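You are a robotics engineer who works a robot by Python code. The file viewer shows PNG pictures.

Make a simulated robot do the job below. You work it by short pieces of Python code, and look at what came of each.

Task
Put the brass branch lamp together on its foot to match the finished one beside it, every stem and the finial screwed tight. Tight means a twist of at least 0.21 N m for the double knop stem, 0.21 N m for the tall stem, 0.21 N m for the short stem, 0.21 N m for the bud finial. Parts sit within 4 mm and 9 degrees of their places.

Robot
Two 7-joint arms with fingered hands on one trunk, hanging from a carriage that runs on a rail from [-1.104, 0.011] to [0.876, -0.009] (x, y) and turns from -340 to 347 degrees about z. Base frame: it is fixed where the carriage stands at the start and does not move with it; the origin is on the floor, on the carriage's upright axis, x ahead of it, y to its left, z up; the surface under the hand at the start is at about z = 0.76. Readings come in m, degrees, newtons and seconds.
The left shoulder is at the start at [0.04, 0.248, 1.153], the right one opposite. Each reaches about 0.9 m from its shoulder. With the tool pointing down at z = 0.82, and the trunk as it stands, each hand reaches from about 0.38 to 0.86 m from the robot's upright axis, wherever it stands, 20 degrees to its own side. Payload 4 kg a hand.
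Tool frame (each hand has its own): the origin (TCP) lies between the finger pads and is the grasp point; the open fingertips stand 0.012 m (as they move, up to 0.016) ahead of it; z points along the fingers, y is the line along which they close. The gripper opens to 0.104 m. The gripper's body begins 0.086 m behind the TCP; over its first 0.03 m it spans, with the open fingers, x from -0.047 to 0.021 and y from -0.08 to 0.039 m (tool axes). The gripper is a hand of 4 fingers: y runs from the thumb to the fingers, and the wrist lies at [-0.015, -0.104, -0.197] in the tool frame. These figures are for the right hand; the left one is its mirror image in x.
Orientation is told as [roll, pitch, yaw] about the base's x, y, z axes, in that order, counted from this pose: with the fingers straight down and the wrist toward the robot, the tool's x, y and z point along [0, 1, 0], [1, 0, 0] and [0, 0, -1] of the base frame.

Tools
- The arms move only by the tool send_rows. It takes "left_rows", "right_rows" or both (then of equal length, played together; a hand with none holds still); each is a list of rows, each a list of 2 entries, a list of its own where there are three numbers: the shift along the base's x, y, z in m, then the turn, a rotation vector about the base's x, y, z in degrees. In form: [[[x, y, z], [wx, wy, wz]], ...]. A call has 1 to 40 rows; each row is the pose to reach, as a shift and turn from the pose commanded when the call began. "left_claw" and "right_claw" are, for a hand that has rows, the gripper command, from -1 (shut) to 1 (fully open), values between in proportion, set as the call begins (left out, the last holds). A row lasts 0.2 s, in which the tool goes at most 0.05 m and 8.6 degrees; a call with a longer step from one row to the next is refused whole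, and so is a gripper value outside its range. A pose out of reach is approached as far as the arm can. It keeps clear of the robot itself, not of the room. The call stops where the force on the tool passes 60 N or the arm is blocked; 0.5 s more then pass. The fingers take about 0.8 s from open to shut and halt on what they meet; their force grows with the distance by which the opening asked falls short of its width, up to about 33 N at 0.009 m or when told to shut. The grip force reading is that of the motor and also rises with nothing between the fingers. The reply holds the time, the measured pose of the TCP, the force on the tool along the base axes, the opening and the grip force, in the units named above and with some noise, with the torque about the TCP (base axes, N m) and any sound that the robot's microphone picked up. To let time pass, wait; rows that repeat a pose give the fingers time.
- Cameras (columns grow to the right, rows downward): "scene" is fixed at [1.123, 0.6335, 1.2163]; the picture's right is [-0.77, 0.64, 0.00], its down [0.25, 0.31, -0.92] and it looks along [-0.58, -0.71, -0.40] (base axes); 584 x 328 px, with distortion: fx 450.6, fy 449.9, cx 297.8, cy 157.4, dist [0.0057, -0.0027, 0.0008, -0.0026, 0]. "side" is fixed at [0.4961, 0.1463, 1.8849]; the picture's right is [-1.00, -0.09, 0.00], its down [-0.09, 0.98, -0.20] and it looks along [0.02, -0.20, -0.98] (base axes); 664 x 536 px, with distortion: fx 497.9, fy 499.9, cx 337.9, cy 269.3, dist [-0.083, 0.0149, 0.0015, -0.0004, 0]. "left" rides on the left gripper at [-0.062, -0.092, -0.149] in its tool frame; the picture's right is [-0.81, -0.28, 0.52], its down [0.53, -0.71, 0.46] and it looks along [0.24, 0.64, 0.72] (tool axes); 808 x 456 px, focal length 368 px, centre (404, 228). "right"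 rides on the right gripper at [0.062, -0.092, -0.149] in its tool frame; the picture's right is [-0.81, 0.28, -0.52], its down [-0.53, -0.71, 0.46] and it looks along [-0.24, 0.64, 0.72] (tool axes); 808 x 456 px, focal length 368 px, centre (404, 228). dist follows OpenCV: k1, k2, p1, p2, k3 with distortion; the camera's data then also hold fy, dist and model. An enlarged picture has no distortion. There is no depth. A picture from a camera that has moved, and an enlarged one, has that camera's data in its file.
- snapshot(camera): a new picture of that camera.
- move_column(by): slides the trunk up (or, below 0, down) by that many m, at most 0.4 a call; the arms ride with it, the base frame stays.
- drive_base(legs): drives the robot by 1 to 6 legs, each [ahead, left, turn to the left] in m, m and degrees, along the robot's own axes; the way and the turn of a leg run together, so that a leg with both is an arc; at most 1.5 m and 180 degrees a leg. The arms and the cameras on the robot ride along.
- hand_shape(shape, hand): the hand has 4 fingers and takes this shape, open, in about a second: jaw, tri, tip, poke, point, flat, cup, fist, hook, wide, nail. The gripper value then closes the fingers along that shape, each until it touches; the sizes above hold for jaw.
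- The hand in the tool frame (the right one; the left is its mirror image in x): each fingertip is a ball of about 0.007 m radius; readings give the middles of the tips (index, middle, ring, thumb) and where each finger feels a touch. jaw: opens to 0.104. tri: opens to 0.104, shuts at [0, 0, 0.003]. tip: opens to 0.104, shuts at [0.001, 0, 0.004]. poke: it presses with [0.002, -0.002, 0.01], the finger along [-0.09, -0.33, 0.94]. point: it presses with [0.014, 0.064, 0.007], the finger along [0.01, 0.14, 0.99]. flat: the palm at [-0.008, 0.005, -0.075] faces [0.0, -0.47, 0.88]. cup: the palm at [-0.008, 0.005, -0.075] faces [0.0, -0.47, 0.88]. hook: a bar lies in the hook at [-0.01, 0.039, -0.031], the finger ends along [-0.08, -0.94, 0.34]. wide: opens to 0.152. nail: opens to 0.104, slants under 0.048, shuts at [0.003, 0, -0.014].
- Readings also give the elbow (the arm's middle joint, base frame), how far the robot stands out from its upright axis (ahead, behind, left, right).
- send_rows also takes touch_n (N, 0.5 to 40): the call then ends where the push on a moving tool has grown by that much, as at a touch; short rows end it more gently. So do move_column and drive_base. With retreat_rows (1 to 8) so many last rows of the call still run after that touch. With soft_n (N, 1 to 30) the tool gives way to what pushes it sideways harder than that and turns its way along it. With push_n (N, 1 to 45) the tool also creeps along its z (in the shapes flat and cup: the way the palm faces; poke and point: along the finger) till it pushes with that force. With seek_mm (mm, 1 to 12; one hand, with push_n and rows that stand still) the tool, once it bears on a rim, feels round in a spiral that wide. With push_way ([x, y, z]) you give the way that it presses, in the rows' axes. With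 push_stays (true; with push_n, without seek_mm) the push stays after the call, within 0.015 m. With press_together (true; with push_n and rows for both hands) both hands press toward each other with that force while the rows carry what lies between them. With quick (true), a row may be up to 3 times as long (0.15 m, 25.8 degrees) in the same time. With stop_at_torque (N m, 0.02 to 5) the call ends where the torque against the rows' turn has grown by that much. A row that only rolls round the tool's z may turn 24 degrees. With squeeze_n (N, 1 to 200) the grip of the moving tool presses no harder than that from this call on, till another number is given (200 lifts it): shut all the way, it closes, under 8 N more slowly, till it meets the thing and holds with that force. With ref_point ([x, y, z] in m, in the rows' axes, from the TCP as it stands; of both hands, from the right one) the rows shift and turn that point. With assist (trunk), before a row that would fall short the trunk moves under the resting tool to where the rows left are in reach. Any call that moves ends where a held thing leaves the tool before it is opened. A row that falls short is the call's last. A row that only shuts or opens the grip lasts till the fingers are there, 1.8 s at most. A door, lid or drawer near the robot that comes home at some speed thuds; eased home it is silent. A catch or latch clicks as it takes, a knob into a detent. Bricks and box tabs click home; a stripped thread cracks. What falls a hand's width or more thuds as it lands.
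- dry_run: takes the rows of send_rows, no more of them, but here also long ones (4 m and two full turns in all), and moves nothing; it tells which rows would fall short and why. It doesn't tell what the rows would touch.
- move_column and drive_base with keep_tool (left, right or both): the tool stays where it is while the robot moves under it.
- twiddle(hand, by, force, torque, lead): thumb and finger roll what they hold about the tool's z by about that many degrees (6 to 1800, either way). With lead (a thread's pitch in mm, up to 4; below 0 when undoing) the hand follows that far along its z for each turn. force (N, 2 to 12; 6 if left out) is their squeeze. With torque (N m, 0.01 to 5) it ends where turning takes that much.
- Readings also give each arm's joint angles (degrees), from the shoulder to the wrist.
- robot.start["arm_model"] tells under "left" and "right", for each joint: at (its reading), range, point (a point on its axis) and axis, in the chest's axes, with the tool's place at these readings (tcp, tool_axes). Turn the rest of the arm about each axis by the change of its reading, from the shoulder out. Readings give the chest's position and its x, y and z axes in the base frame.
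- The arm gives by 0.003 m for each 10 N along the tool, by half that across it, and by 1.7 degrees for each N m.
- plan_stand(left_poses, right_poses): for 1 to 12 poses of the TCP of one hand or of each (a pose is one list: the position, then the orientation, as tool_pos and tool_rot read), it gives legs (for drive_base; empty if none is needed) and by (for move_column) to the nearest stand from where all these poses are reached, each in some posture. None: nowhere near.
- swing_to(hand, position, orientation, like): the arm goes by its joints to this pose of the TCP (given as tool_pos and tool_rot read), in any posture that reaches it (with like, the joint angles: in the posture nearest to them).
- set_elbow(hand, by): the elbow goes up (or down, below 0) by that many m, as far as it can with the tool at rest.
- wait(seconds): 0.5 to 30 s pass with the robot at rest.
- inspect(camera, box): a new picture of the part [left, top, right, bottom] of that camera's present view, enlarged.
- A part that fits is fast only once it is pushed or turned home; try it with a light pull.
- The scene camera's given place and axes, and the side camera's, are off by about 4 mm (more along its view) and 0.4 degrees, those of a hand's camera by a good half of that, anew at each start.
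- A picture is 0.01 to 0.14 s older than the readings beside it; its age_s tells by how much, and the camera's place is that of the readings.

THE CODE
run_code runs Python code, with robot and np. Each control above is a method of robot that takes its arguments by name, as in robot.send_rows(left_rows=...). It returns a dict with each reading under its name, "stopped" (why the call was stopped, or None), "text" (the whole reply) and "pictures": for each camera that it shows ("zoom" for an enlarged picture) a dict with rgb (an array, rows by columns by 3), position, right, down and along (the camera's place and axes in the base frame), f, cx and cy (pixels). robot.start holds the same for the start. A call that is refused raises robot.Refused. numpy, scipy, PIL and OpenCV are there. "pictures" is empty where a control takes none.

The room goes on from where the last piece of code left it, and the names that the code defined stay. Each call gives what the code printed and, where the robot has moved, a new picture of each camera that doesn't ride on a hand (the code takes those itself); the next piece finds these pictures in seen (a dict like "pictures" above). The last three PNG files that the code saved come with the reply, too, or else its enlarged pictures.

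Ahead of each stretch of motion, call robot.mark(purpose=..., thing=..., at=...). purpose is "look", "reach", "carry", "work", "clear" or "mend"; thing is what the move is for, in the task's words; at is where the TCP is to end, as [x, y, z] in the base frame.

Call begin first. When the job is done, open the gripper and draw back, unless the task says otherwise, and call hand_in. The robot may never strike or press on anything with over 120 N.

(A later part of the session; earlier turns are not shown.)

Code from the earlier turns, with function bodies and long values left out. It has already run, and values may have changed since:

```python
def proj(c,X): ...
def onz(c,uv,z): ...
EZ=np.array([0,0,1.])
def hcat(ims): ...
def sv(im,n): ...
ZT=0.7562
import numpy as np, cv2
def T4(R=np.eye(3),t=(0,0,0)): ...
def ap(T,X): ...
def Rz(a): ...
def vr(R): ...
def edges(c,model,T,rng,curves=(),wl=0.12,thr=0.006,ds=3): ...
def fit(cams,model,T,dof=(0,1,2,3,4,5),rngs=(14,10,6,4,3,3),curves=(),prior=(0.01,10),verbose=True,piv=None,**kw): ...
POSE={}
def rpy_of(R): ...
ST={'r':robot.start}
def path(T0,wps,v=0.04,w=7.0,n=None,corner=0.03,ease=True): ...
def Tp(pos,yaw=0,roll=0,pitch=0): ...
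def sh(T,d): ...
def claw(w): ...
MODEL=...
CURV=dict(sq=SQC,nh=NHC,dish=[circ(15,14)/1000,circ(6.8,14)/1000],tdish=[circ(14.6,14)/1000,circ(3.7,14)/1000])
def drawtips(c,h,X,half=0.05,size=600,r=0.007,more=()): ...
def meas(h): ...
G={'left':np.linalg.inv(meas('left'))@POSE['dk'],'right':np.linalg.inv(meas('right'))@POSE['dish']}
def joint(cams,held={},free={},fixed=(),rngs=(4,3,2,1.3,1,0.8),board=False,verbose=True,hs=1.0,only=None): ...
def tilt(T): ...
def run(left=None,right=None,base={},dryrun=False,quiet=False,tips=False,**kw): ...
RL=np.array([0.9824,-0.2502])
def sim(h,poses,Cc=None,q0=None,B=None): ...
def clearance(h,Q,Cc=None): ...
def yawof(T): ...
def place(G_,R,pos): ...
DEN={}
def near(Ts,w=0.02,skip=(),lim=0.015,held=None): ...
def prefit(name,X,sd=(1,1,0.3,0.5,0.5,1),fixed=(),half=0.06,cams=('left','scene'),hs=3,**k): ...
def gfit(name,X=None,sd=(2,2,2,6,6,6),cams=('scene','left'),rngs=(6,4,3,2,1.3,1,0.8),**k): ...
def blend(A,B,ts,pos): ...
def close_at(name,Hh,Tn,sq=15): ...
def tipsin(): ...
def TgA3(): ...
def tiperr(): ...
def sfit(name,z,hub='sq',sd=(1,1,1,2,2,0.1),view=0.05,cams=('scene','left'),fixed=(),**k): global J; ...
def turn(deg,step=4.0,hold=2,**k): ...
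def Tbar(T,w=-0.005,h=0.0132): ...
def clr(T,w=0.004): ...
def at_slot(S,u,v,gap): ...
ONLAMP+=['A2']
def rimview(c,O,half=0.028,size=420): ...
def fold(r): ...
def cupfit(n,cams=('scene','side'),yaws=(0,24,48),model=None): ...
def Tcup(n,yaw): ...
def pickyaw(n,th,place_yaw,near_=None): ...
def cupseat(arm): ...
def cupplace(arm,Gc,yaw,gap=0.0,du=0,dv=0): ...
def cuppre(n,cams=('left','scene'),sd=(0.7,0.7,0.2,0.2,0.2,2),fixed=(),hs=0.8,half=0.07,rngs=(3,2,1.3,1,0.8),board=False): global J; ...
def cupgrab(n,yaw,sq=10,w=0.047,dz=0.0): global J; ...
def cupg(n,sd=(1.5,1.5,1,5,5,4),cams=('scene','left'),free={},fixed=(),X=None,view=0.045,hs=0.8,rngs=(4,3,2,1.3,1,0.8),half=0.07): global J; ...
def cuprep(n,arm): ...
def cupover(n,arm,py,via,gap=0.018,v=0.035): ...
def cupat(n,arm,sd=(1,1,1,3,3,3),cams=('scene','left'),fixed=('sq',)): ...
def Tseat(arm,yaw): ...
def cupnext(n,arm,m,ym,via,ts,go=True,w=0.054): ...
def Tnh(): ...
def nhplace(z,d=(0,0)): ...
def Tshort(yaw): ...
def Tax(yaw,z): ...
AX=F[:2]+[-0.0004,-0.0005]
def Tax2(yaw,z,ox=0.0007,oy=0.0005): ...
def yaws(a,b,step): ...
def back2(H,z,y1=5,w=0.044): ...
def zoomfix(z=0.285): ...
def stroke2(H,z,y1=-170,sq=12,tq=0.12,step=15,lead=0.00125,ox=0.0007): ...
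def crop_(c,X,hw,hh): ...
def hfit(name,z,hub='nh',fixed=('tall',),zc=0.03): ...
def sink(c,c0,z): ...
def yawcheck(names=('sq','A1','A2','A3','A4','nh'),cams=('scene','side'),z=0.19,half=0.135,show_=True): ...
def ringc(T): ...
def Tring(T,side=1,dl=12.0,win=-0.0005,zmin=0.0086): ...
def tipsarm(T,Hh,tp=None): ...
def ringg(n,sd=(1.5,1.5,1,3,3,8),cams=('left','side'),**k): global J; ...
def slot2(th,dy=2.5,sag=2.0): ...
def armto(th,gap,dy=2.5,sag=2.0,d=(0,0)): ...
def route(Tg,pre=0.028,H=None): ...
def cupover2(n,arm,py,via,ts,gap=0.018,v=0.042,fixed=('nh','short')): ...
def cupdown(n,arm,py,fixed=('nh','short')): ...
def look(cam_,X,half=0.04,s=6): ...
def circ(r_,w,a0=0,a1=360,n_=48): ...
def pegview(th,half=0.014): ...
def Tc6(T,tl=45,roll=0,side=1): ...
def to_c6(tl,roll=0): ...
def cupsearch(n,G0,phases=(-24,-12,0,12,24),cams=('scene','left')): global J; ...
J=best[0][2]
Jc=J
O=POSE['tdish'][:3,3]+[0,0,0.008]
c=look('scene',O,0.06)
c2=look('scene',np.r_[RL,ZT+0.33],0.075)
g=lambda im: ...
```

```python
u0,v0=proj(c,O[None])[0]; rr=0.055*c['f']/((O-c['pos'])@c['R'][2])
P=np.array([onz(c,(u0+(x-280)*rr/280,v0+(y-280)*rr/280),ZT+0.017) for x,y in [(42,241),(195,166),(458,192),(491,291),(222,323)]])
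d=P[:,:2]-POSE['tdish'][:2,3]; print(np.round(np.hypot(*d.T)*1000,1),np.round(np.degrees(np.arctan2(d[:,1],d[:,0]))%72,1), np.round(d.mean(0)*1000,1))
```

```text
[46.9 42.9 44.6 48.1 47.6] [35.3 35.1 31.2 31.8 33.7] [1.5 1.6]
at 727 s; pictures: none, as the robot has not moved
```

```python
def lathe_(prof,n_=40):
    a=np.linspace(0,2*np.pi,n_,endpoint=False); return np.vstack([np.c_[r_*np.cos(a),r_*np.sin(a),np.full(n_,z)] for z,r_ in prof])
def rimr(th,r0=0.0413,b=0.005): d=np.abs((th+36)%72-36); return r0+b*np.clip(1-d/11,0,1)
th=np.arange(0,360,3.6); cs_,sn_=np.cos(np.radians(th)),np.sin(np.radians(th))
body=lathe_([(0,0.033),(0.008,0.0413),(0.017,0.0413)])
sp=[np.array([[0.0463,0,0.017],[0.0405,0.0079,0.017],[0.0405,-0.0079,0.017],[0.0405,0.0079,0.008],[0.0405,-0.0079,0.008],[0.0425,0,0.008],[0.035,0,0.012]])@Rz(72*k).T for k in range(5)]
old=CURV['tdish']; MODEL['tdish']=[body]+sp; CURV['tdish']=list(old[:2])+[np.c_[rimr(th)*cs_,rimr(th)*sn_,np.full(len(th),0.017)]]; DEN.pop('tdish',None)
POSE['tdish']=T4(Rz(33.4),POSE['tdish'][:3,3]); T=fit([c],MODEL['tdish'],POSE['tdish'],curves=CURV['tdish'],dof=(0,1,5),rngs=(6,4,3),prior=(0.002,5)); print(np.round(T[:3,3],4),yawof(T)); POSE['tdish']=T
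sv(drawtips(c,None,O,0.055,size=560,more=[(MODEL['tdish'],T,CURV['tdish'])]),'b.png')
def Tdish(yaw=None):
    yaw=yawof(POSE['tdish'])-144 if yaw is None else yaw; T=Tp(POSE['tdish'][:3,3]+[0,0,0.012+0.0032],yaw); return sh(T,0.0004*T[:3,1])
J=Jc; H=J['H']['left']; n='tdish'; Tg=Tdish(); Tpre=sh(Tg,[0,0,0.03]); e=Tpre[:3,3]
wp=[sh(H,[-0.002,0,0.028])]+blend(H,Tpre,[0.05,0.25,0.55,0.9],[[0.765,0.04,1.06],[0.67,-0.03,0.97],[0.53,-0.12,0.885],e+[0.04,0.015,0.035]])+[sh(Tpre,[0,0,0.012]),Tpre]
p=path(H,wp,v=0.045,w=7,corner=0.02); print(len(p)); nr=near([H]+p+[Tg],w=0.096,lim=0.025); Q=sim('left',p+[Tg]); print(Q[:,3].max())
ok=run(left=p+[Tg,sh(Tg,[0,0,-0.004])],base={'left':H},dryrun=True); cl=clearance('left',Q)
if ok and min([v[0] for k,v in nr.items() if k not in('tdish',)]+[99])>6 and min([v[0] for k,v in cl.items() if k not in('table',)]+[1])>0.02:
    robot.mark(purpose='clear',thing='cup in its ring',at=sh(H,[0,0,0.028])[:3,3].round(3).tolist())
    r=run(left=[H],base={'left':H},left_claw=claw(0.096),quiet=True); print(r['left_width'],r['left_finger_force'])
    robot.mark(purpose='reach',thing='top dish',at=Tg[:3,3].round(3).tolist())
    r=run(left=p,base={'left':H},tips=True)
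    J=prefit(n,POSE[n][:3,3]+[0,0,0.008],sd=(1,1,0.2,0.2,0.2,2),cams=('left','scene'),half=0.08,hs=2)
    print(np.round(POSE[n][:3,3],4),yawof(POSE[n]),np.round((J['H']['left']-Tdish())[:3,3]*1000,1))
```

```text
fit ['359/378 med 1.09'] sd [0.25 0.26 0.8 ]
[ 0.3297 -0.2086  0.7562] 31.717327231453915
19
  near {'c6': (np.float64(21.9), 'ring', 0), 'short': (np.float64(23.4), 'ring', 0), 'tdish': (np.float64(5.2), 'index', 20)}
  sim left [ -7.   3. -92.  87.   8. -50. -24.] e 0.000 sw -10 min j2 3 elb [0.41 0.23 1.03] {'table': (0.029, 'knuckle', 19)}
131.95166842338762
21 rows: every row is in reach
0.096 0.1
   left rows 19 err mm [ 1.1 -0.   0.2] deg [-0.  -0.5 -0.3]
t=732.8  {'left joints allow a turn': [40.0, -80.0], 'stands out': [0.592, 0.112, 0.312, 0.381], 'chest position': [0.4061, -0.0043, 1.3553], 'stops so far': 2}
  left tool_pos=[0.3286,-0.2095,0.8059] tool_rot=[0.5,0.2,-112.6] force=[0.9,-0.2,-0.7] torque=[0.03,-0.03,0.02] width=0.0963 finger_force=0.1 shape=tri fingertips=[[-0.009,0.0552,0.0039],[0.0088,0.0555,0.004],[0.0242,-0.0068,-0.0552],[-0.0003,-0.0564,0.0032]] joint angles=[-7.1,3.1,-92.8,93.2,6.0,-55.8,-23.3] elbow=[0.407,0.2317,1.0339]
   left/tdish 447/833 0.42 | scene/tdish 502/560 0.50
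    h left [ 0.6  2.2  5.4 -0.  -0.  -0. ] sd [0.4 0.4 0.4 0.1 0.1 0.1]
    p tdish [-0.6 -0.4 -0.   0.2 -0.3  1.4] sd [0.3 0.4 0.2 0.1 0.1 0.3]
[ 0.3291 -0.209   0.7562] 33.14094389015625 [ 2.3  2.6 35.6]
at 733 s; pictures: scene, side, b.png, a.png
```

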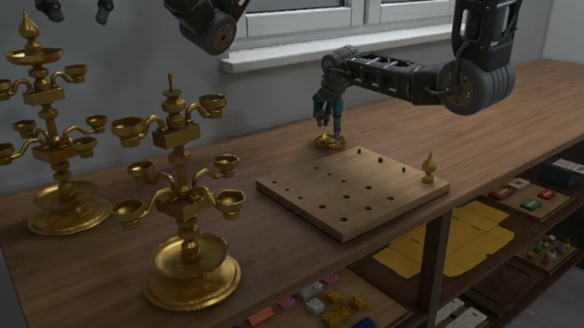

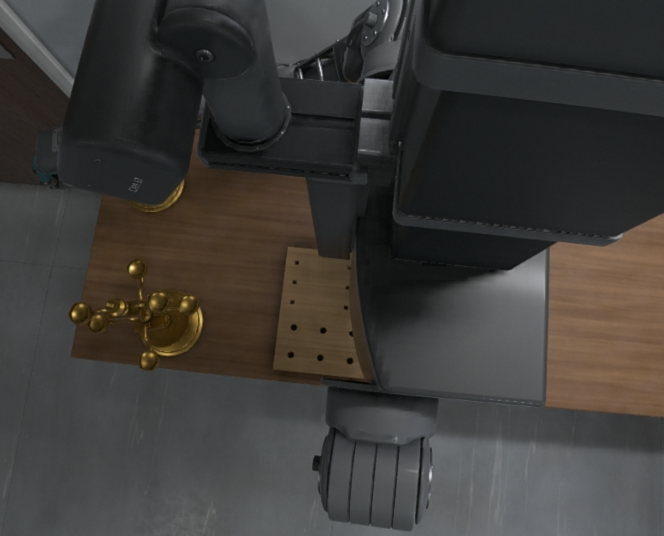

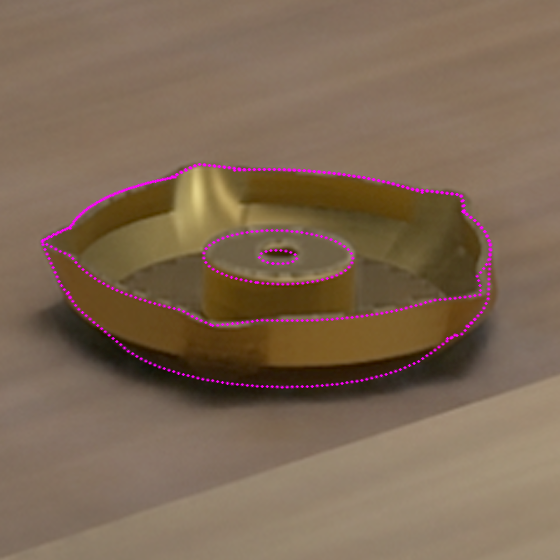

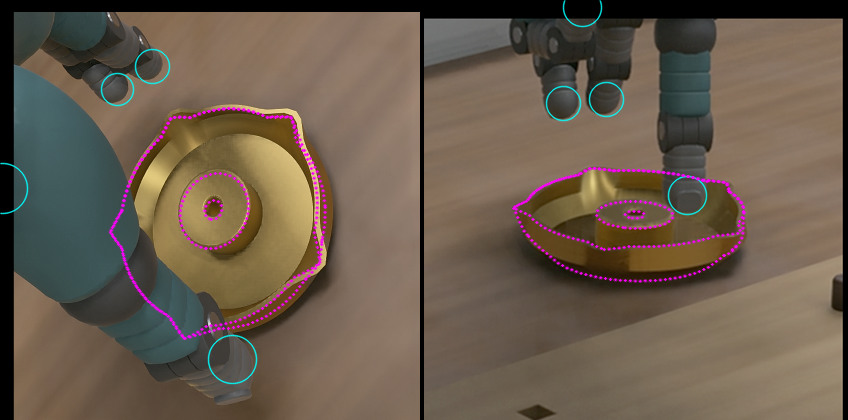

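```python
POSE[n]=T4(Rz(33.0),[0.3276,-0.2099,ZT]); O=POSE[n][:3,3]+[0,0,0.01]
csd={c_:look(c_,O,0.075,s={'left':3}.get(c_,6)) for c_ in ('left','scene')}
sv(hcat([drawtips(c_,'left',O,0.058,size=850,more=[(MODEL[n],POSE[n],CURV[n])]) for c_ in csd.values()]),'a.png')
```

```text
at 733 s; pictures: a.png
```

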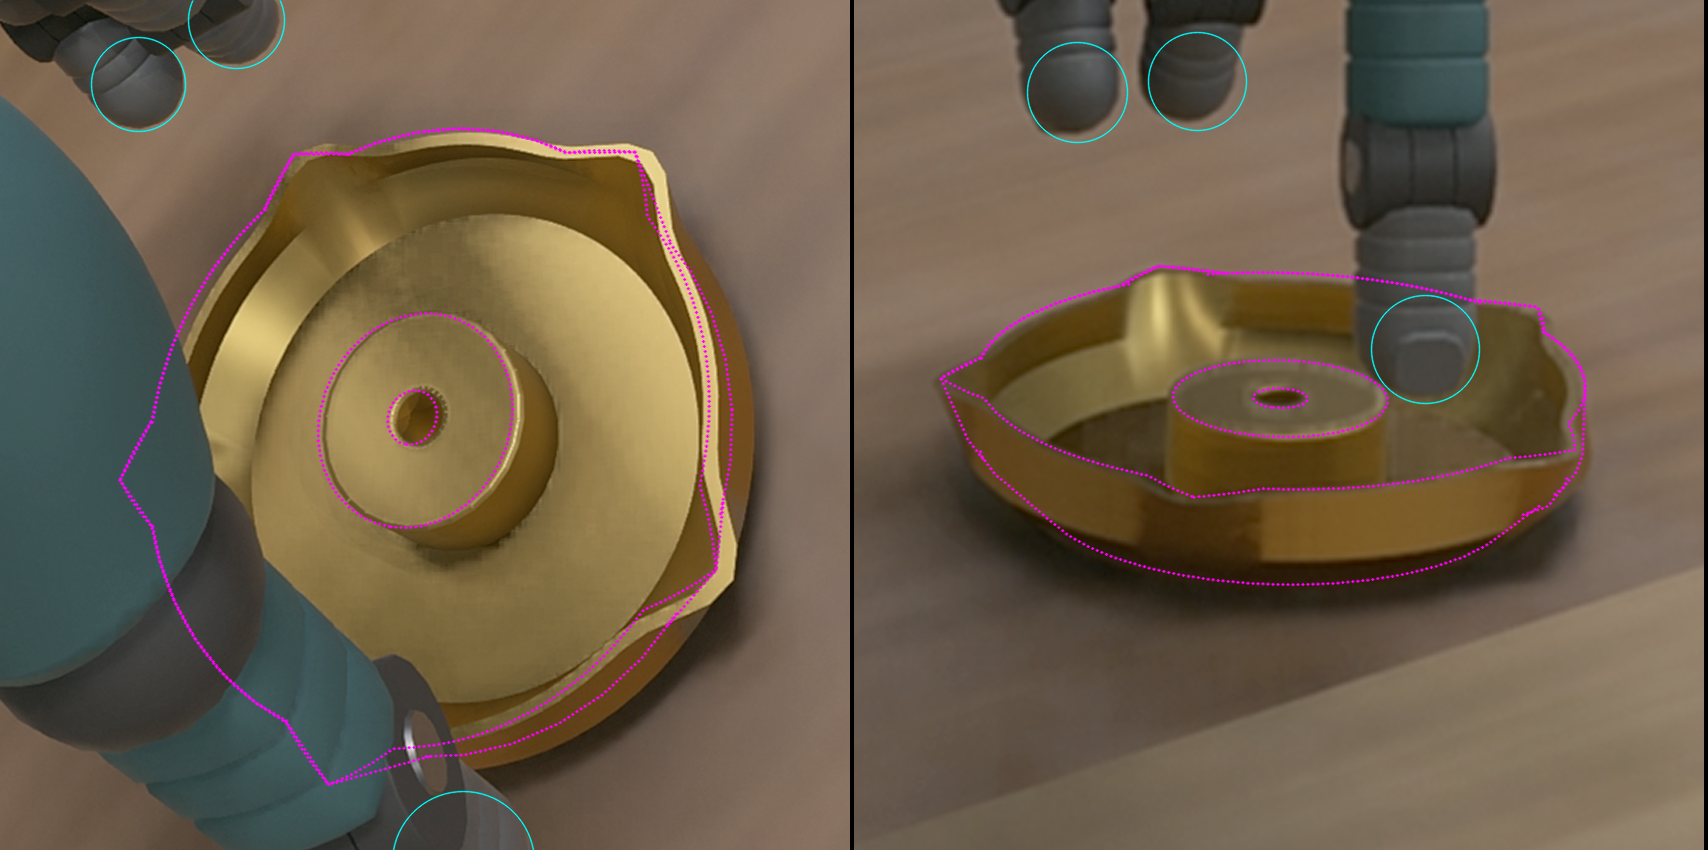

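```python
def dishmodel(r0=0.0423,r1=0.0425,z1=0.008,hr=0.017,b=0.0048,hw=13.0,rb=0.0148,hb=0.014,rf=0.033):
    def rimr(th): d=np.abs((th+36)%72-36); return r0+b*np.cos(np.pi/2*np.clip(d/hw,0,1))**2
    th=np.arange(0,360,2.4); cs_,sn_=np.cos(np.radians(th)),np.sin(np.radians(th)); a=np.linspace(-hw,hw,9); ca,sa=np.cos(np.radians(a)),np.sin(np.radians(a))
    one=np.vstack([np.c_[rimr(a)*ca,rimr(a)*sa,np.full(9,hr)],np.c_[r1*ca,r1*sa,np.full(9,z1)],[[0.035,0,0.012]]])
    M=[lathe_([(0,rf),(z1,r1),(hr,r0)],60)]+[one@Rz(72*k).T for k in range(5)]
    return M,[lathe_([(hb,rb)]),lathe_([(hb,0.0037)]),np.c_[rimr(th)*cs_,rimr(th)*sn_,np.full(len(th),hr)]]
def dscore(kw):
    MODEL[n],CURV[n]=dishmodel(**kw); Jx=joint(csd,free={n:(1,1,0.05,0.05,0.05,2)},hs=1.0,rngs=(4,2.5,1.5,1),verbose=False); s_=0
    for c_ in Jx['C'].values():
        X_,uv,N,w=edges(c_,MODEL[n],Jx['P'][n],4,curves=CURV[n]); s_+=np.sum(w*np.exp(-(np.sum((proj(c_,ap(Jx['P'][n],X_))-uv)*N,1)/1.2)**2))
    return s_,Jx
kw=dict(r0=0.0423,r1=0.0425,z1=0.008,hr=0.017,b=0.0048,hw=13.0,rb=0.0148,hb=0.014); sb,Jx=dscore(kw); print(sb)
for it in range(2):
  for k,st in (('r0',0.0004),('r1',0.0004),('hr',0.0005),('b',0.0005),('hw',1.5),('z1',0.001),('rb',0.0003),('hb',0.0004)):
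    for sg in (1,-1):
        imp=False
        while True:
            k2=dict(kw); k2[k]=kw[k]+sg*st/(1+it); s2,J2=dscore(k2)
            if s2>sb+1: sb,kw,Jx,imp=s2,k2,J2,True
            else: break
        if imp: break
print(sb,{k:round(v,4) for k,v in kw.items()}); MODEL[n],CURV[n]=dishmodel(**kw); DEN.pop(n,None); J=Jx; POSE[n]=J['P'][n]
print(np.round(POSE[n][:3,3],4),yawof(POSE[n]),'hand',np.round((J['H']['left']-meas('left'))[:3,3]*1000,1),np.round((J['H']['left']-Tdish())[:3,3]*1000,1))
sv(hcat([drawtips(c_,'left',O,0.058,size=700,more=[(MODEL[n],POSE[n],CURV[n])]) for c_ in J['C'].values()]),'a.png')
```

```text
322.32770510880505
706.1381087725365 {'r0': 0.0419, 'r1': 0.0437, 'z1': 0.0075, 'hr': 0.0168, 'b': 0.0058, 'hw': 13.0, 'rb': 0.0151, 'hb': 0.0138}
[ 0.3276 -0.2096  0.7562] 34.02055768454642 hand [0.3 1.4 3.7] [ 3.4  2.4 34. ]
at 733 s; pictures: a.png
```

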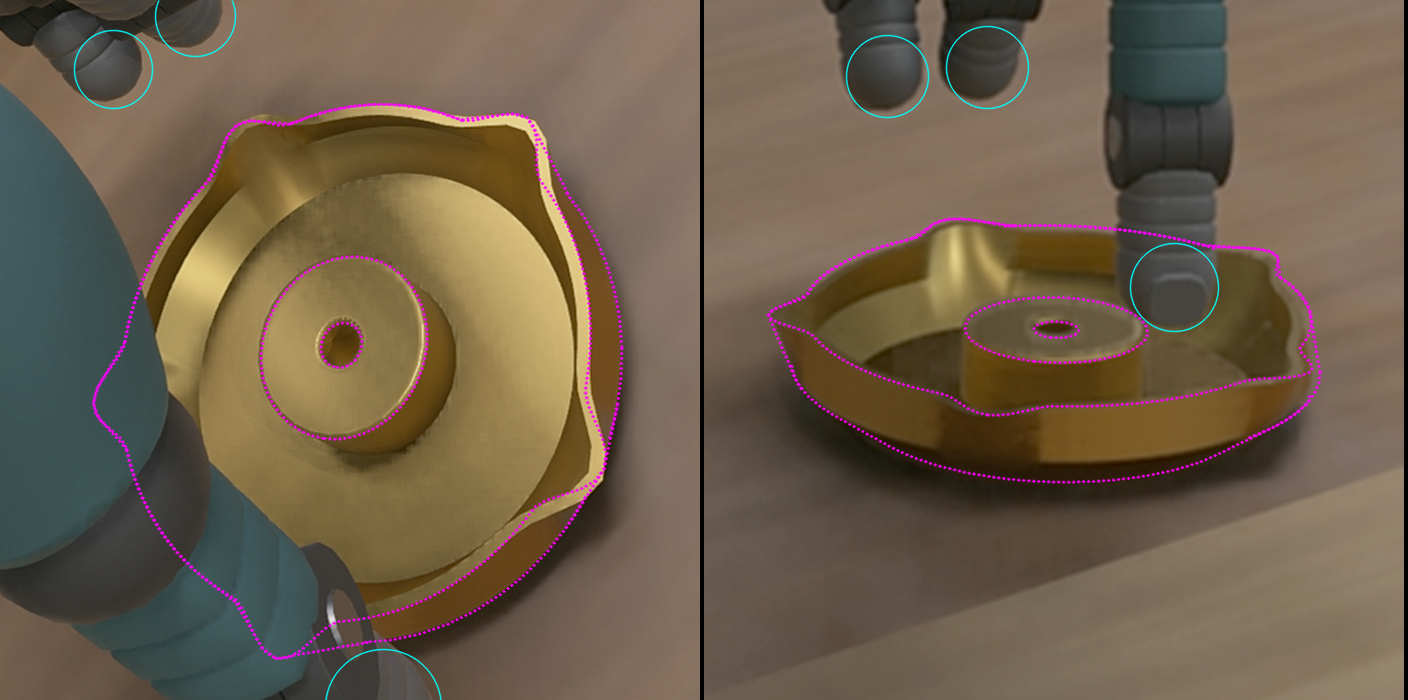

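```python
kw.update(r0=0.0416,r1=0.0431,rb=0.0149,b=0.0056); MODEL[n],CURV[n]=dishmodel(**kw); DEN.pop(n,None)
J=joint(csd,free={n:(0.7,0.7,0.05,0.05,0.05,2)},hs=1.0,rngs=(4,2.5,1.5,1)); POSE[n]=J['P'][n]
def Tdish(yaw=None,zt=0.0098):
    yaw=yawof(POSE['tdish'])-144 if yaw is None else yaw; T=Tp(POSE['tdish'][:3,3]+[0,0,zt+0.0036],yaw); return sh(T,0.0004*T[:3,1])
H=J['H']['left']; Tg=Tdish(); print(np.round((H-Tg)[:3,3]*1000,1))
r=run(left=path(H,[sh(Tg,[0,0,0.02]),Tg],n=6,corner=0.004),base={'left':H},touch_n=2.5,quiet=True); print(r['stopped'],r['left_force'],r.get('left_touch'))
J=prefit(n,POSE[n][:3,3]+[0,0,0.008],sd=(0.4,0.4,0.1,0.1,0.1,1),cams=('left','scene'),half=0.075,hs=1.2); Hh=J['H']['left']; print(np.round((Hh-Tdish())[:3,3]*1000,1))
```

```text
left/tdish 572/862 0.21 | scene/tdish 535/583 0.49
    h left [ 0.8  0.5  2.2 -0.1  0.  -0. ] sd [0.2 0.2 0.4 0.1 0.1 0.1]
    p tdish [ 0.4  0.1 -0.   0.  -0.  -0.2] sd [0.2 0.2 0.  0.  0.  0.3]
[ 3.5  1.4 34.3]
stopped in row 6 (left hand): the force on the tool changed by as much as was asked; the commanded pose now lies on the row's line, as far along as the tool got [-0.2, 0.1, 0.7] [None, [0.0131, 0.0568, 0.0121], None, None]
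   left/tdish 486/856 0.15 | scene/tdish 460/583 0.52
    h left [-0.4  0.9  0.8 -0.   0.   0. ] sd [0.2 0.3 0.3 0.1 0.1 0.1]
    p tdish [-0.   0.1 -0.   0.  -0.1 -0.2] sd [0.2 0.2 0.1 0.1 0.1 0.3]
[-1.7  0.8 -1.7]
at 735 s; pictures: scene, side, a.png
```

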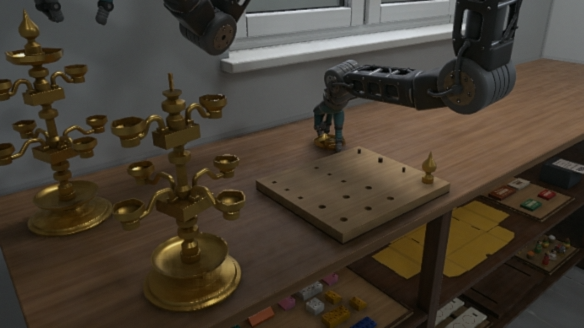

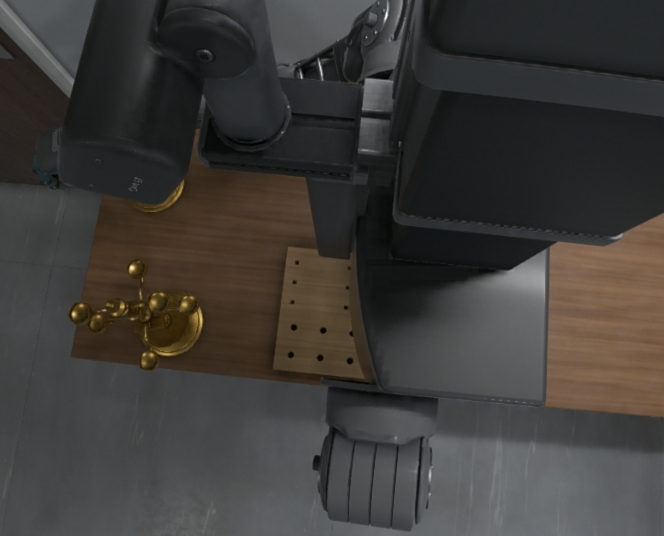

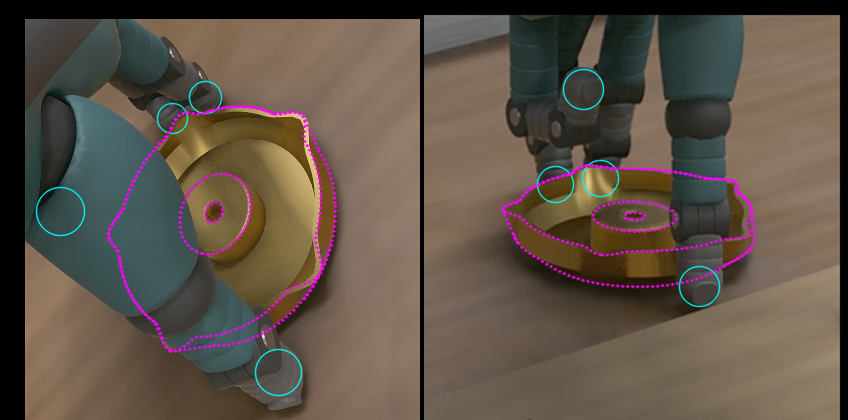

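```python
Tn=Tdish(zt=0.0102); r=close_at(n,Hh,Tn,sq=18)
J=gfit(n,sd=(1.5,1.5,1,2,2,2),hs=0.8,half=0.075,rngs=(4,3,2,1.3,1,0.8)); tipsin()
```

```text
close 18.0 0.0824 [-0.07, 0.43, 0.26] [0.1, -0.03, 0.02]
   scene/left 417/580 0.41 | left/left 461/857 0.13
    h left [-0.2 -0.1  0.  -0.  -0.   0. ] sd [0.5 0.5 0.4 0.1 0.1 0.1]
    g left [ 1.3  0.1  0.1 -0.4 -0.6  0.9] sd [0.1 0.1 0.3 0.2 0.2 0.3]
   tdish rel F [-558.4 -287.    -0.4] tilt [-0.9 -0.2]
   in-hand change: deg [ 0.3  0.7 -0.9] tips [[-8.1, 43.3, 3.8], [9.2, 42.7, 4.0], [-0.4, -50.0, 3.7]] touch [[-8.8, 41.0, -2.1], [9.1, 38.7, 1.9], None, [-0.2, -45.5, -1.6]] 18.0
   tips in part [[-41.6, -18.6, 10.3], [-31.2, -32.4, 9.9], [39.1, 28.8, 9.7]] part yaw 34.4
at 737 s; pictures: scene, side, a.png
```

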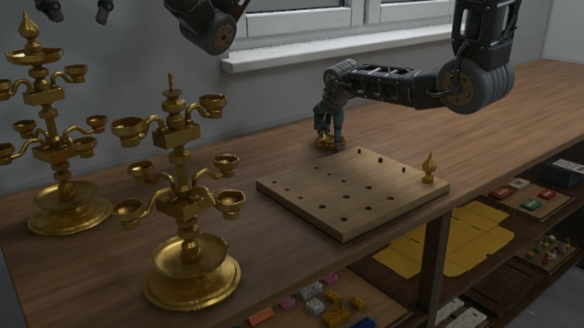

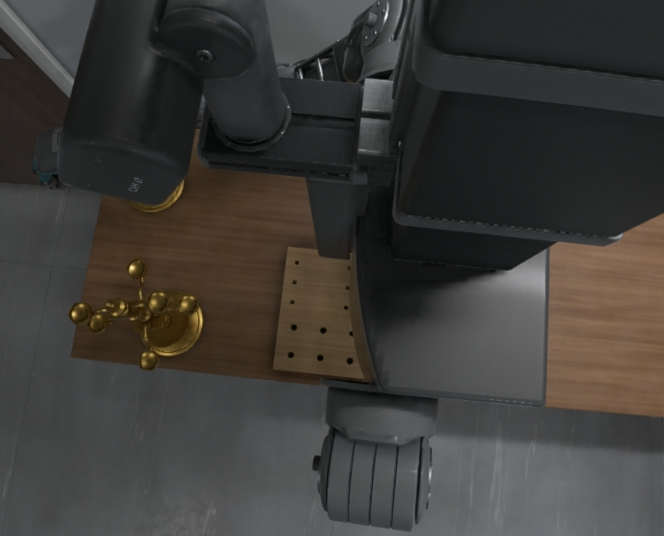

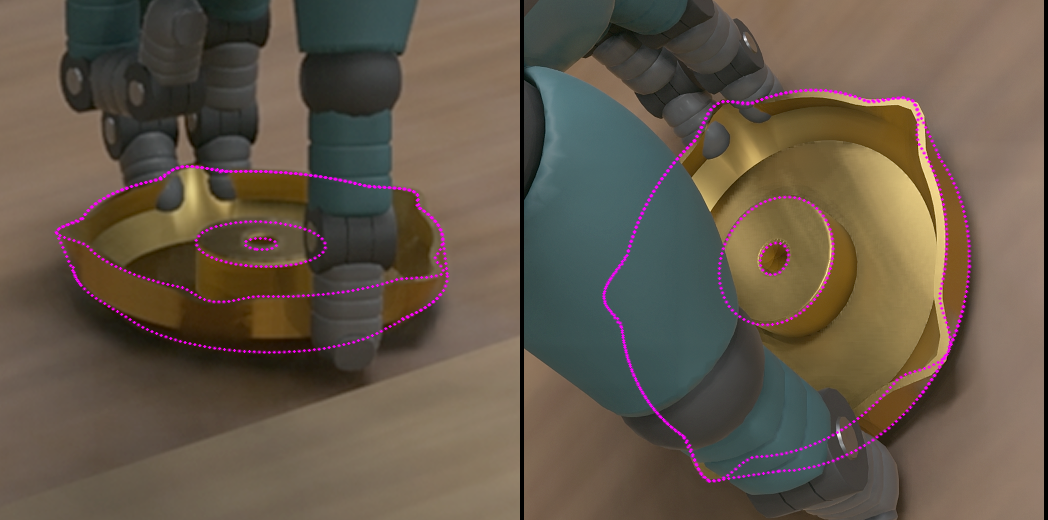

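```python
YD=19.0
def dplace(z,d=(0,0),yaw=-53):
    c_=[place(G['left'],Rz(YD+72*k),np.r_[AX+d,ZT+z]) for k in range(5)]; return min(c_,key=lambda T:abs((rpy_of(T[:3,:3])[2]-yaw+180)%360-180))
robot.mark(purpose='carry',thing='top dish onto the short stem',at=dplace(0.3044)[:3,3].round(3).tolist())
H=J['H']['left']; Gp=G['left'].copy(); r=run(left=path(H,[sh(H,[0,0,0.022])],n=3),base={'left':H},quiet=True); print(r['left_force'])
J=gfit(n,sd=(1,1,1.5,3,3,2),hs=0.8,half=0.075,rngs=(6,4,3,2,1.3,1,0.8)); tipsin(); mv=np.linalg.norm(vr(G['left'][:3,:3]@Gp[:3,:3].T)); dz=(G['left']-Gp)[2,3]; print(mv,dz)
H=J['H']['left']; Tpre=dplace(0.329+0.011); print(np.round(rpy_of(Tpre[:3,:3]),1))
wp=[sh(H,[0,0,0.015])]+blend(H,Tpre,[0.1,0.35,0.6,0.85],[[0.42,-0.17,0.86],[0.58,-0.08,0.93],[0.70,0.01,1.04],[0.80,0.06,1.128]])+[sh(Tpre,0.014*EZ),Tpre]
p=path(H,wp,v=0.038,w=7,corner=0.02); print(len(p)); nr=near(p[1:],w=0.083,skip=(n,),held=(n,G['left']),lim=0.03); Q=sim('left',p); print(Q[:,3].max())
ok=run(left=p+[dplace(0.3044)],base={'left':H},dryrun=True); cl=clearance('left',Q[2:])
if mv<4 and abs(dz)<0.002 and ok and min([v_[0] for k,v_ in nr.items()]+[99])>8 and min([v[0] for k,v in cl.items() if k not in('table','short','fin')]+[1])>0.02:
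    r=run(left=p,base={'left':H}); sfit(n,0.325,hub=None,sd=(1,1,1.5,3,3,2),fixed=('short','nh','A5','A6','c6','c3'),view=0.06); tipsin()
```

```text
[-0.3, 0.2, -2.2]
   scene/left 420/581 0.29 | left/left 446/854 0.13
    h left [-0.1 -0.1  0.2 -0.  -0.   0. ] sd [0.5 0.5 0.4 0.1 0.1 0.1]
    g left [ 0.7 -0.2  0.3 -1.2 -0.3 -0.1] sd [0.1 0.1 0.3 0.2 0.2 0.3]
   tdish rel F [-557.6 -287.2   21.1] tilt [-1.9  0.7]
   in-hand change: deg [-0.4  1.2  0.2] tips [[-7.8, 42.6, 3.6], [9.0, 41.5, 4.1], [0.0, -51.3, 3.5]] touch [[-9.3, 40.4, -3.4], [8.6, 38.5, 1.3], None, [-0.8, -44.8, -1.8]] 17.9
   tips in part [[-41.5, -18.4, 10.1], [-30.9, -31.5, 9.1], [39.7, 29.5, 10.0]] part yaw 34.2
1.2522657525681196 -0.0002781127738586287
[ -1.9   0.  -53.7]
25
  near {'short': (np.float64(12.1), 'held', 23)}
  sim left [ 31.  27. -28. 118.  52. -90.  -4.] e 0.000 sw 36 min j2 3 elb [0.63 0.37 1.11] {}
138.02623689654263
26 rows: every row is in reach
   left rows 25 err mm [-0.5  0.1 -2.2] deg [-0.2  0.2  0. ]
t=743.3  {'left joints allow a turn': [180.0, -70.0], 'stands out': [0.591, 0.094, 0.456, 0.381], 'chest position': [0.4058, -0.0041, 1.3555], 'stops so far': 2}
  left tool_pos=[0.8844,0.0751,1.1118] tool_rot=[-2.2,0.0,-53.7] force=[-0.1,-0.4,-2.4] torque=[0.0,0.03,-0.01] width=0.0794 finger_force=17.9 joint angles=[30.7,26.4,-27.8,118.3,51.8,-90.6,-3.6] elbow=[0.6273,0.3735,1.1134]
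   tdish rel F [ -0.8  -1.5 340.6] tilt [-1.4  0.4]
   in-hand change: deg [-1.   1.3  3.1] tips [[-7.8, 42.6, 3.6], [8.3, 41.1, 3.9], [-0.3, -50.3, 4.1]] touch [[-9.5, 39.6, -4.5], [8.6, 36.9, 2.1], None, [-0.3, -45.2, -1.8]] 17.9
   tips in part [[-40.5, -20.3, 9.0], [-29.4, -31.9, 7.9], [36.9, 31.5, 10.0]] part yaw 88.0
at 743 s; pictures: scene, side, a.png
```

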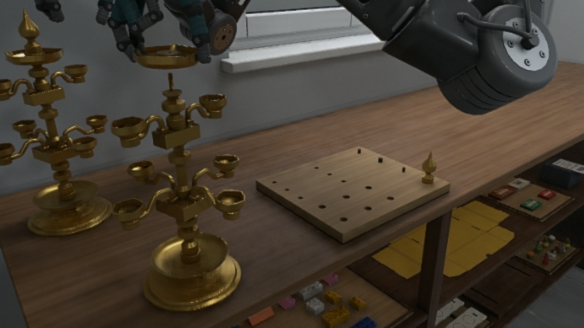

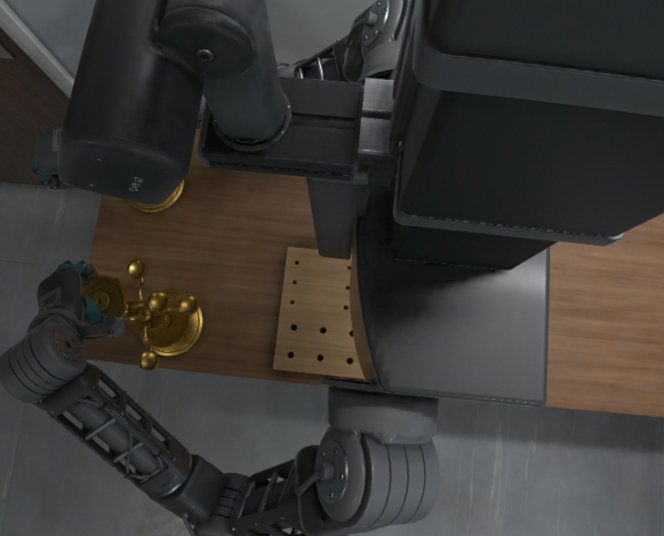

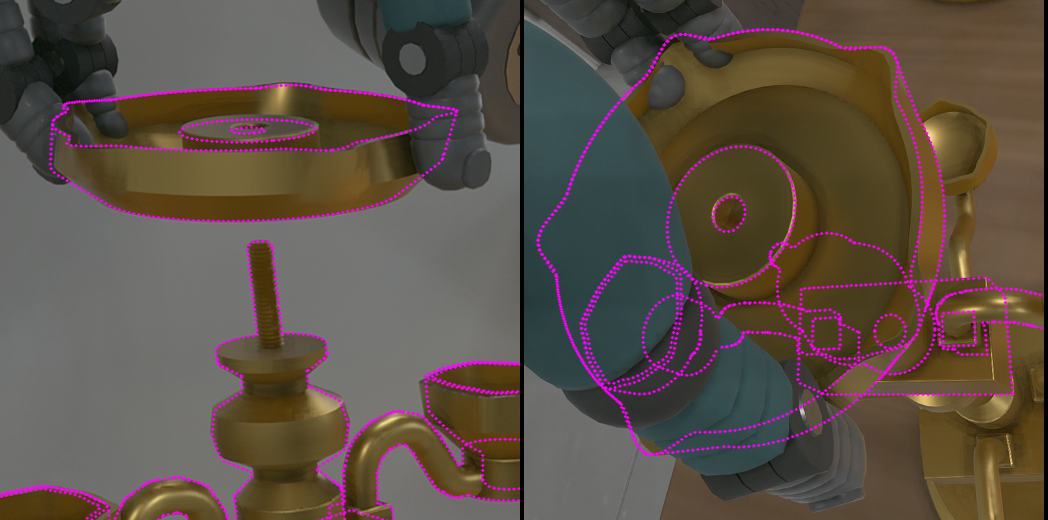

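```python
H=J['H']['left']; T1=dplace(0.333); T2=dplace(0.3035); print(np.round((T1-H)[:3,3]*1000,1),np.round(vr(T1[:3,:3]@H[:3,:3].T),1))
p=path(H,[T1],n=2,ease=False)+path(T1,[T2],n=8)
r=run(left=p,base={'left':H},touch_n=3)
sfit(n,0.31,hub=None,sd=(1,1,1.5,2,2,2),fixed=('short','nh','A5','A6','c6','c3'),view=0.06); tipsin()
```

```text
[ 0.9  0.9 -7.6] [0.4 1.4 3. ]
   left rows 10 err mm [0.9 0.1 1.3] deg [-0.1 -0.1  0.1]
t=745.7  {'left joints allow a turn': [180.0, -70.0], 'stands out': [0.591, 0.094, 0.458, 0.381], 'chest position': [0.4058, -0.0041, 1.3555], 'stops so far': 2}
  left tool_pos=[0.8857,0.075,1.0784] tool_rot=[-3.1,1.0,-50.5] force=[0.2,-0.7,-1.0] torque=[-0.01,0.01,0.02] width=0.0794 finger_force=18.1 joint angles=[27.4,26.8,-29.1,116.9,48.6,-87.3,-2.5] elbow=[0.61,0.375,1.1051]
   tdish rel F [  0.5  -0.3 306. ] tilt [ 0.2 -0. ]
   in-hand change: deg [ 0.3 -0.1  0.2] tips [[-7.8, 42.6, 3.6], [8.3, 41.1, 3.9], [-0.3, -50.3, 4.1]] touch [[-8.4, 40.3, -4.2], [8.8, 36.8, 1.3], None, [0.1, -45.5, -2.4]] 18.1
   tips in part [[-40.2, -20.3, 10.0], [-29.0, -31.9, 8.9], [37.1, 31.9, 10.5]] part yaw 91.0
at 746 s; pictures: scene, side, a.png
```

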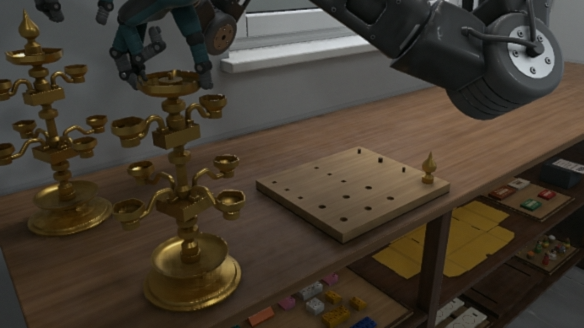

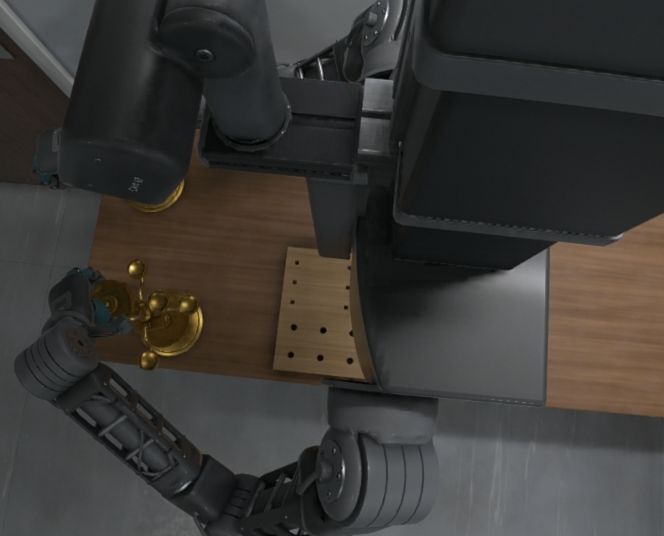

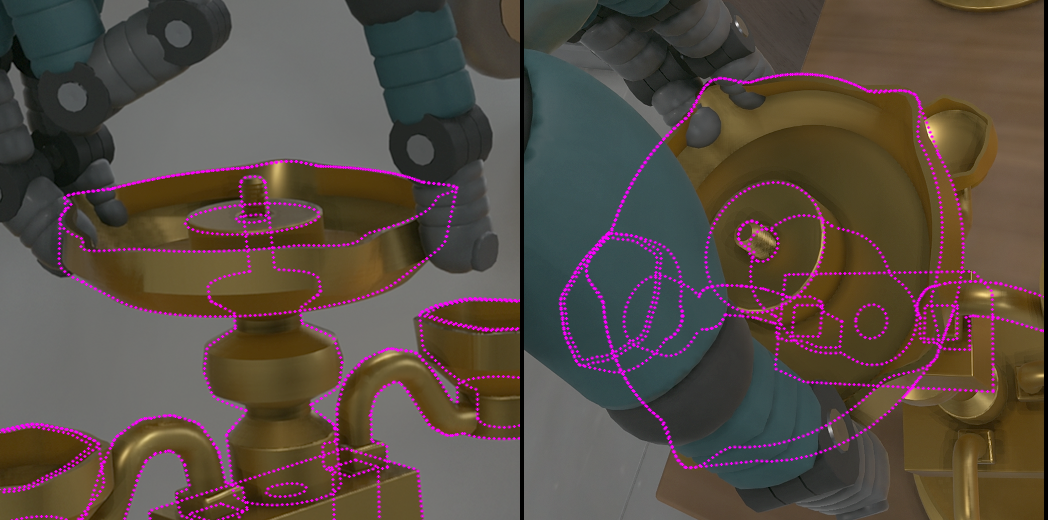

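```python
H=J['H']['left']; T2=sh(H,[-0.0005,0,-0.0022])
r=run(left=[T2,T2],base={'left':H},touch_n=3,quiet=True); print(r['stopped'],r['left_force'])
sfit(n,0.31,hub=None,sd=(0.7,0.7,1,1.5,1.5,1.5),fixed=('short','nh','A5','A6','c6','c3'),view=0.06); tipsin(); Jc=J
print([sorted({(float(round(z*1000,1)),float(round(np.hypot(x,y)*1000,1))) for x,y,z in m}) for m in MODEL['fin']], np.round(POSE['fin'][:3,3],4))
O=POSE['fin'][:3,3]+[0,0,0.035]; c=look('scene',O,0.05); T=fit([c],MODEL['fin'],POSE['fin'],dof=(0,1,2),rngs=(6,4,3),prior=(0.002,3)); print(np.round(T[:3,3],4))
sv(hcat([drawtips(c,None,O,0.045,size=600,more=[]),drawtips(c,None,O,0.045,size=600,more=[(MODEL['fin'],POSE['fin'],())])]),'b.png')
```

```text
None [1.0, -0.7, -1.6]
   tdish rel F [ -0.9   0.4 304. ] tilt [-0.4 -0. ]
   in-hand change: deg [-0.2  0.3  0.6] tips [[-7.8, 42.2, 4.2], [8.3, 41.1, 3.9], [-0.1, -50.1, 3.4]] touch [[-9.2, 40.1, -3.3], [9.4, 37.3, 2.4], None, [-0.1, -45.8, -2.3]] 18.0
   tips in part [[-39.6, -20.4, 9.4], [-28.6, -32.1, 8.7], [36.8, 31.9, 11.4]] part yaw 90.2
[[(0.0, 12.5), (13.0, 12.5)], [(13.0, 12.5), (19.0, 6.0)], [(19.0, 6.0), (24.5, 6.0)], [(24.5, 6.0), (31.0, 14.0)], [(31.0, 14.0), (37.0, 15.3)], [(37.0, 15.3), (44.5, 14.0)], [(44.5, 14.0), (56.0, 4.8)], [(56.0, 4.8), (73.0, 0.2)]] [0.3535 0.1279 0.779 ]
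  fit ['224/224 med 0.69'] sd [2.58 1.7  1.34]
[0.34   0.1189 0.7725]
at 750 s; pictures: scene, side, a.png, b.png
```

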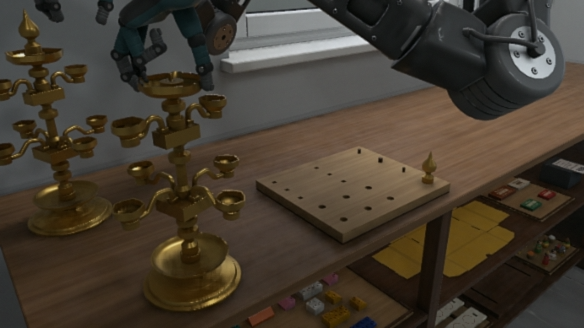

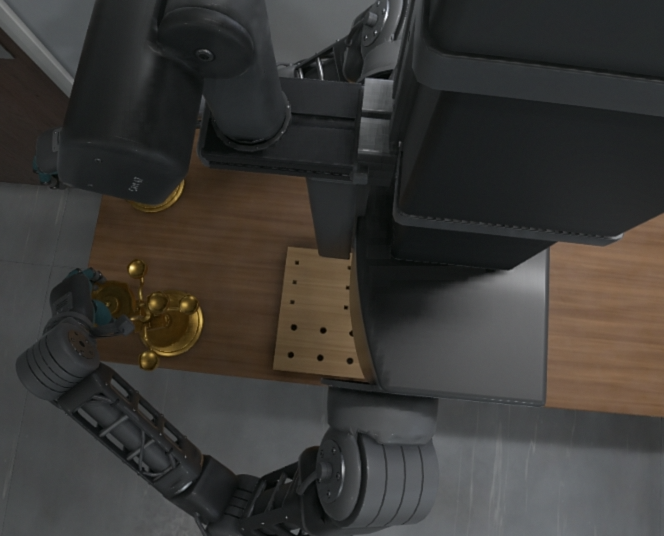

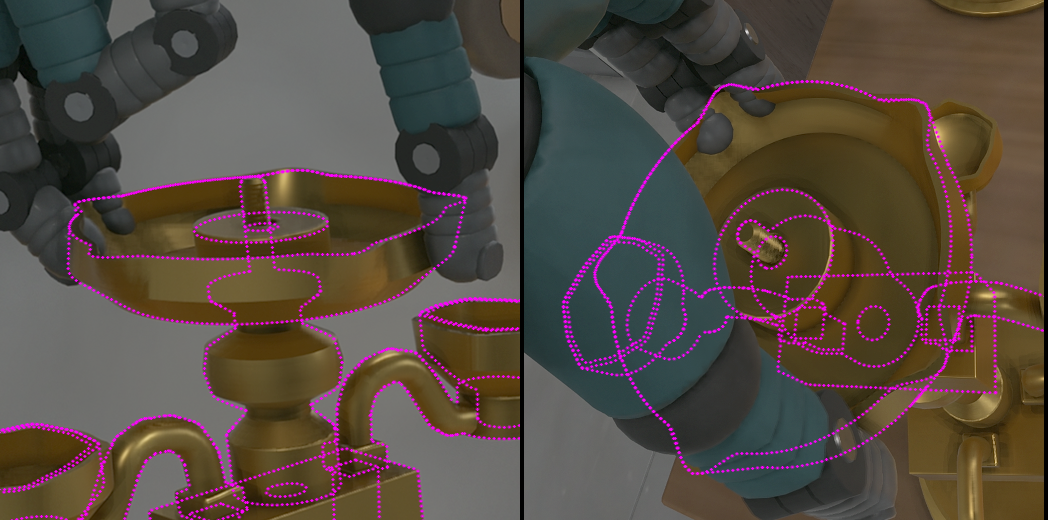

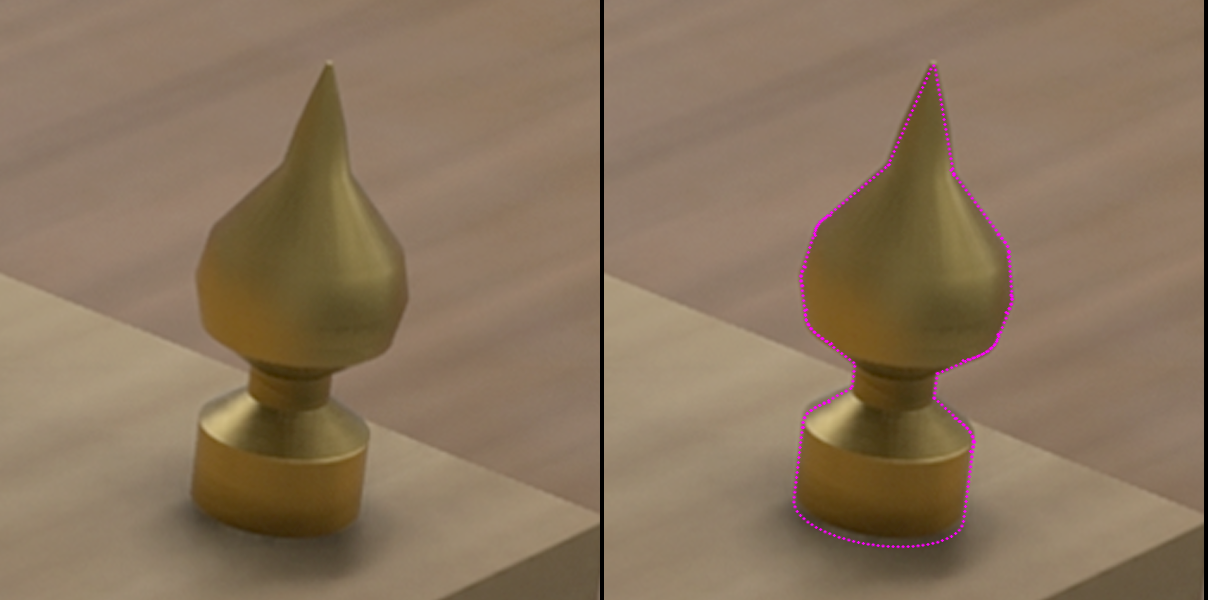

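```python
J=Jc; POSE['tdish']=T4(Rz(yawof(J['W']['left'])%72),np.r_[AX,ZT+0.3044]); ONLAMP.append('tdish')
if MODEL['fin'][-1][:,2].max()>0.0725:
    MODEL['fin']=[np.c_[m[:,:2],np.where(m[:,2]>0.001,m[:,2]-0.0012,0)] for m in MODEL['fin']]; POSE['fin']=T4(t=[0.3535,0.1279,0.7802]); DEN.pop('fin',None)
def Tfin(yaw,zt=0.0088): T=Tp(POSE['fin'][:3,3]+[0,0,zt+0.0036],yaw); return sh(T,0.0009*T[:3,1])
n='fin'; yf=-40; H=J['H']['left']; Hu=sh(H,[0,0,0.03]); Tg=Tfin(yf); Tpre=sh(Tg,[0,0,0.078])
wp=blend(Hu,Tpre,[0.1,0.35,0.6,0.85],[[0.80,0.055,1.10],[0.715,0.03,1.0],[0.61,0.02,0.905],[0.45,0.08,0.885]])+[sh(Tpre,[0.02,-0.008,0.005]),Tpre]
p=path(Hu,wp,v=0.045,w=7,corner=0.022); print(len(p)); near([H,Hu],w=0.098,lim=0.025); near(p[:3],w=0.09,lim=0.025); nr=near(p+[sh(Tg,[0,0,z]) for z in (0.06,0.04,0.03,0.02,0.01,0)],w=0.044,lim=0.025); near([Tg],w=0.019,lim=0.02); Q=sim('left',[Hu]+p+[Tg]); print(Q[:,3].max(),ST['r']['trunk travel left (down, up)'])
ok=run(left=[Hu]+p+[sh(Tg,[0,0,0.04]),Tg],base={'left':H},dryrun=True); cl=clearance('left',Q)
if ok and min([v[0] for k,v in nr.items() if k not in('fin','board')]+[99])>6 and min([v[0] for k,v in cl.items() if k not in('table','fin')]+[1])>0.02:
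    robot.mark(purpose='clear',thing='top dish',at=Hu[:3,3].round(3).tolist())
    r=run(left=[H]+path(H,[Hu],n=3),base={'left':H},left_claw=claw(0.098),quiet=True); print(r['left_width'],r['left_finger_force'])
    robot.mark(purpose='reach',thing='bud finial',at=Tg[:3,3].round(3).tolist())
    r=run(left=p,base={'left':Hu},left_claw=claw(0.044))
    J=prefit(n,POSE[n][:3,3]+[0,0,0.035],sd=(1,1,0.3,0.5,0.5,0.1),cams=('left','scene'),half=0.07,hs=2)
    print(np.round(POSE[n][:3,3],4),tilt(POSE[n]),np.round((J['H']['left']-Tfin(yf))[:3,3]*1000,1))
```

```text
19
  near {'short': (np.float64(24.0), 'ring', 0), 'tdish': (np.float64(5.0), 'index', 0)}
  near {'tdish': (np.float64(12.4), 'middle', 1)}
  near {'c6': (np.float64(24.4), 'middle', 4), 'short': (np.float64(17.5), 'middle', 0), 'fin': (np.float64(3.7), 'ring', 24), 'tdish': (np.float64(12.0), 'middle', 1), 'board': (np.float64(0.6), 'middle', 24)}
  near {'fin': (np.float64(-4.2), 'thumb', 0), 'board': (np.float64(0.6), 'middle', 0)}
  sim left [-56.  50. -53. 118. -77. -36.  78.] e 0.000 sw -100 min j2 26 elb [0.27 0.48 1.21] {'fin': (-0.021, 'knuckle', 20)}
140.91443196505216 [-0.477, 0.286]
22 rows: every row is in reach
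0.0972 0.0
   left rows 19 err mm [ 2.4  0.6 -4.2] deg [ 0.2  0.1 -0.1]
t=758.2  {'left joints allow a turn': [250.0, -180.0], 'stands out': [0.591, 0.195, 0.59, 0.381], 'chest position': [0.4072, -0.005, 1.3545], 'stops so far': 2}
  left tool_pos=[0.3546,0.1274,0.8707] tool_rot=[0.1,0.2,-40.1] force=[0.9,0.1,-0.1] torque=[-0.02,0.01,0.0] width=0.0435 finger_force=0.1 joint angles=[-51.4,61.1,-67.4,131.9,-73.1,-49.7,74.6] elbow=[0.317,0.5154,1.2349]
   left/fin 199/261 0.08 | scene/fin 297/297 0.20
    h left [-2.6 -0.5  0.3 -0.   0.  -0. ] sd [0.6 0.4 0.8 0.1 0.1 0.1]
    p fin [-0.2 -0.4  0.1 -0.2 -0.1  0. ] sd [0.5 0.3 0.2 0.2 0.3 0.1]
[0.3533 0.1275 0.7803] [-0.1  0.2] [ 0.   0.4 74. ]
at 758 s; pictures: scene, side, a.png
```

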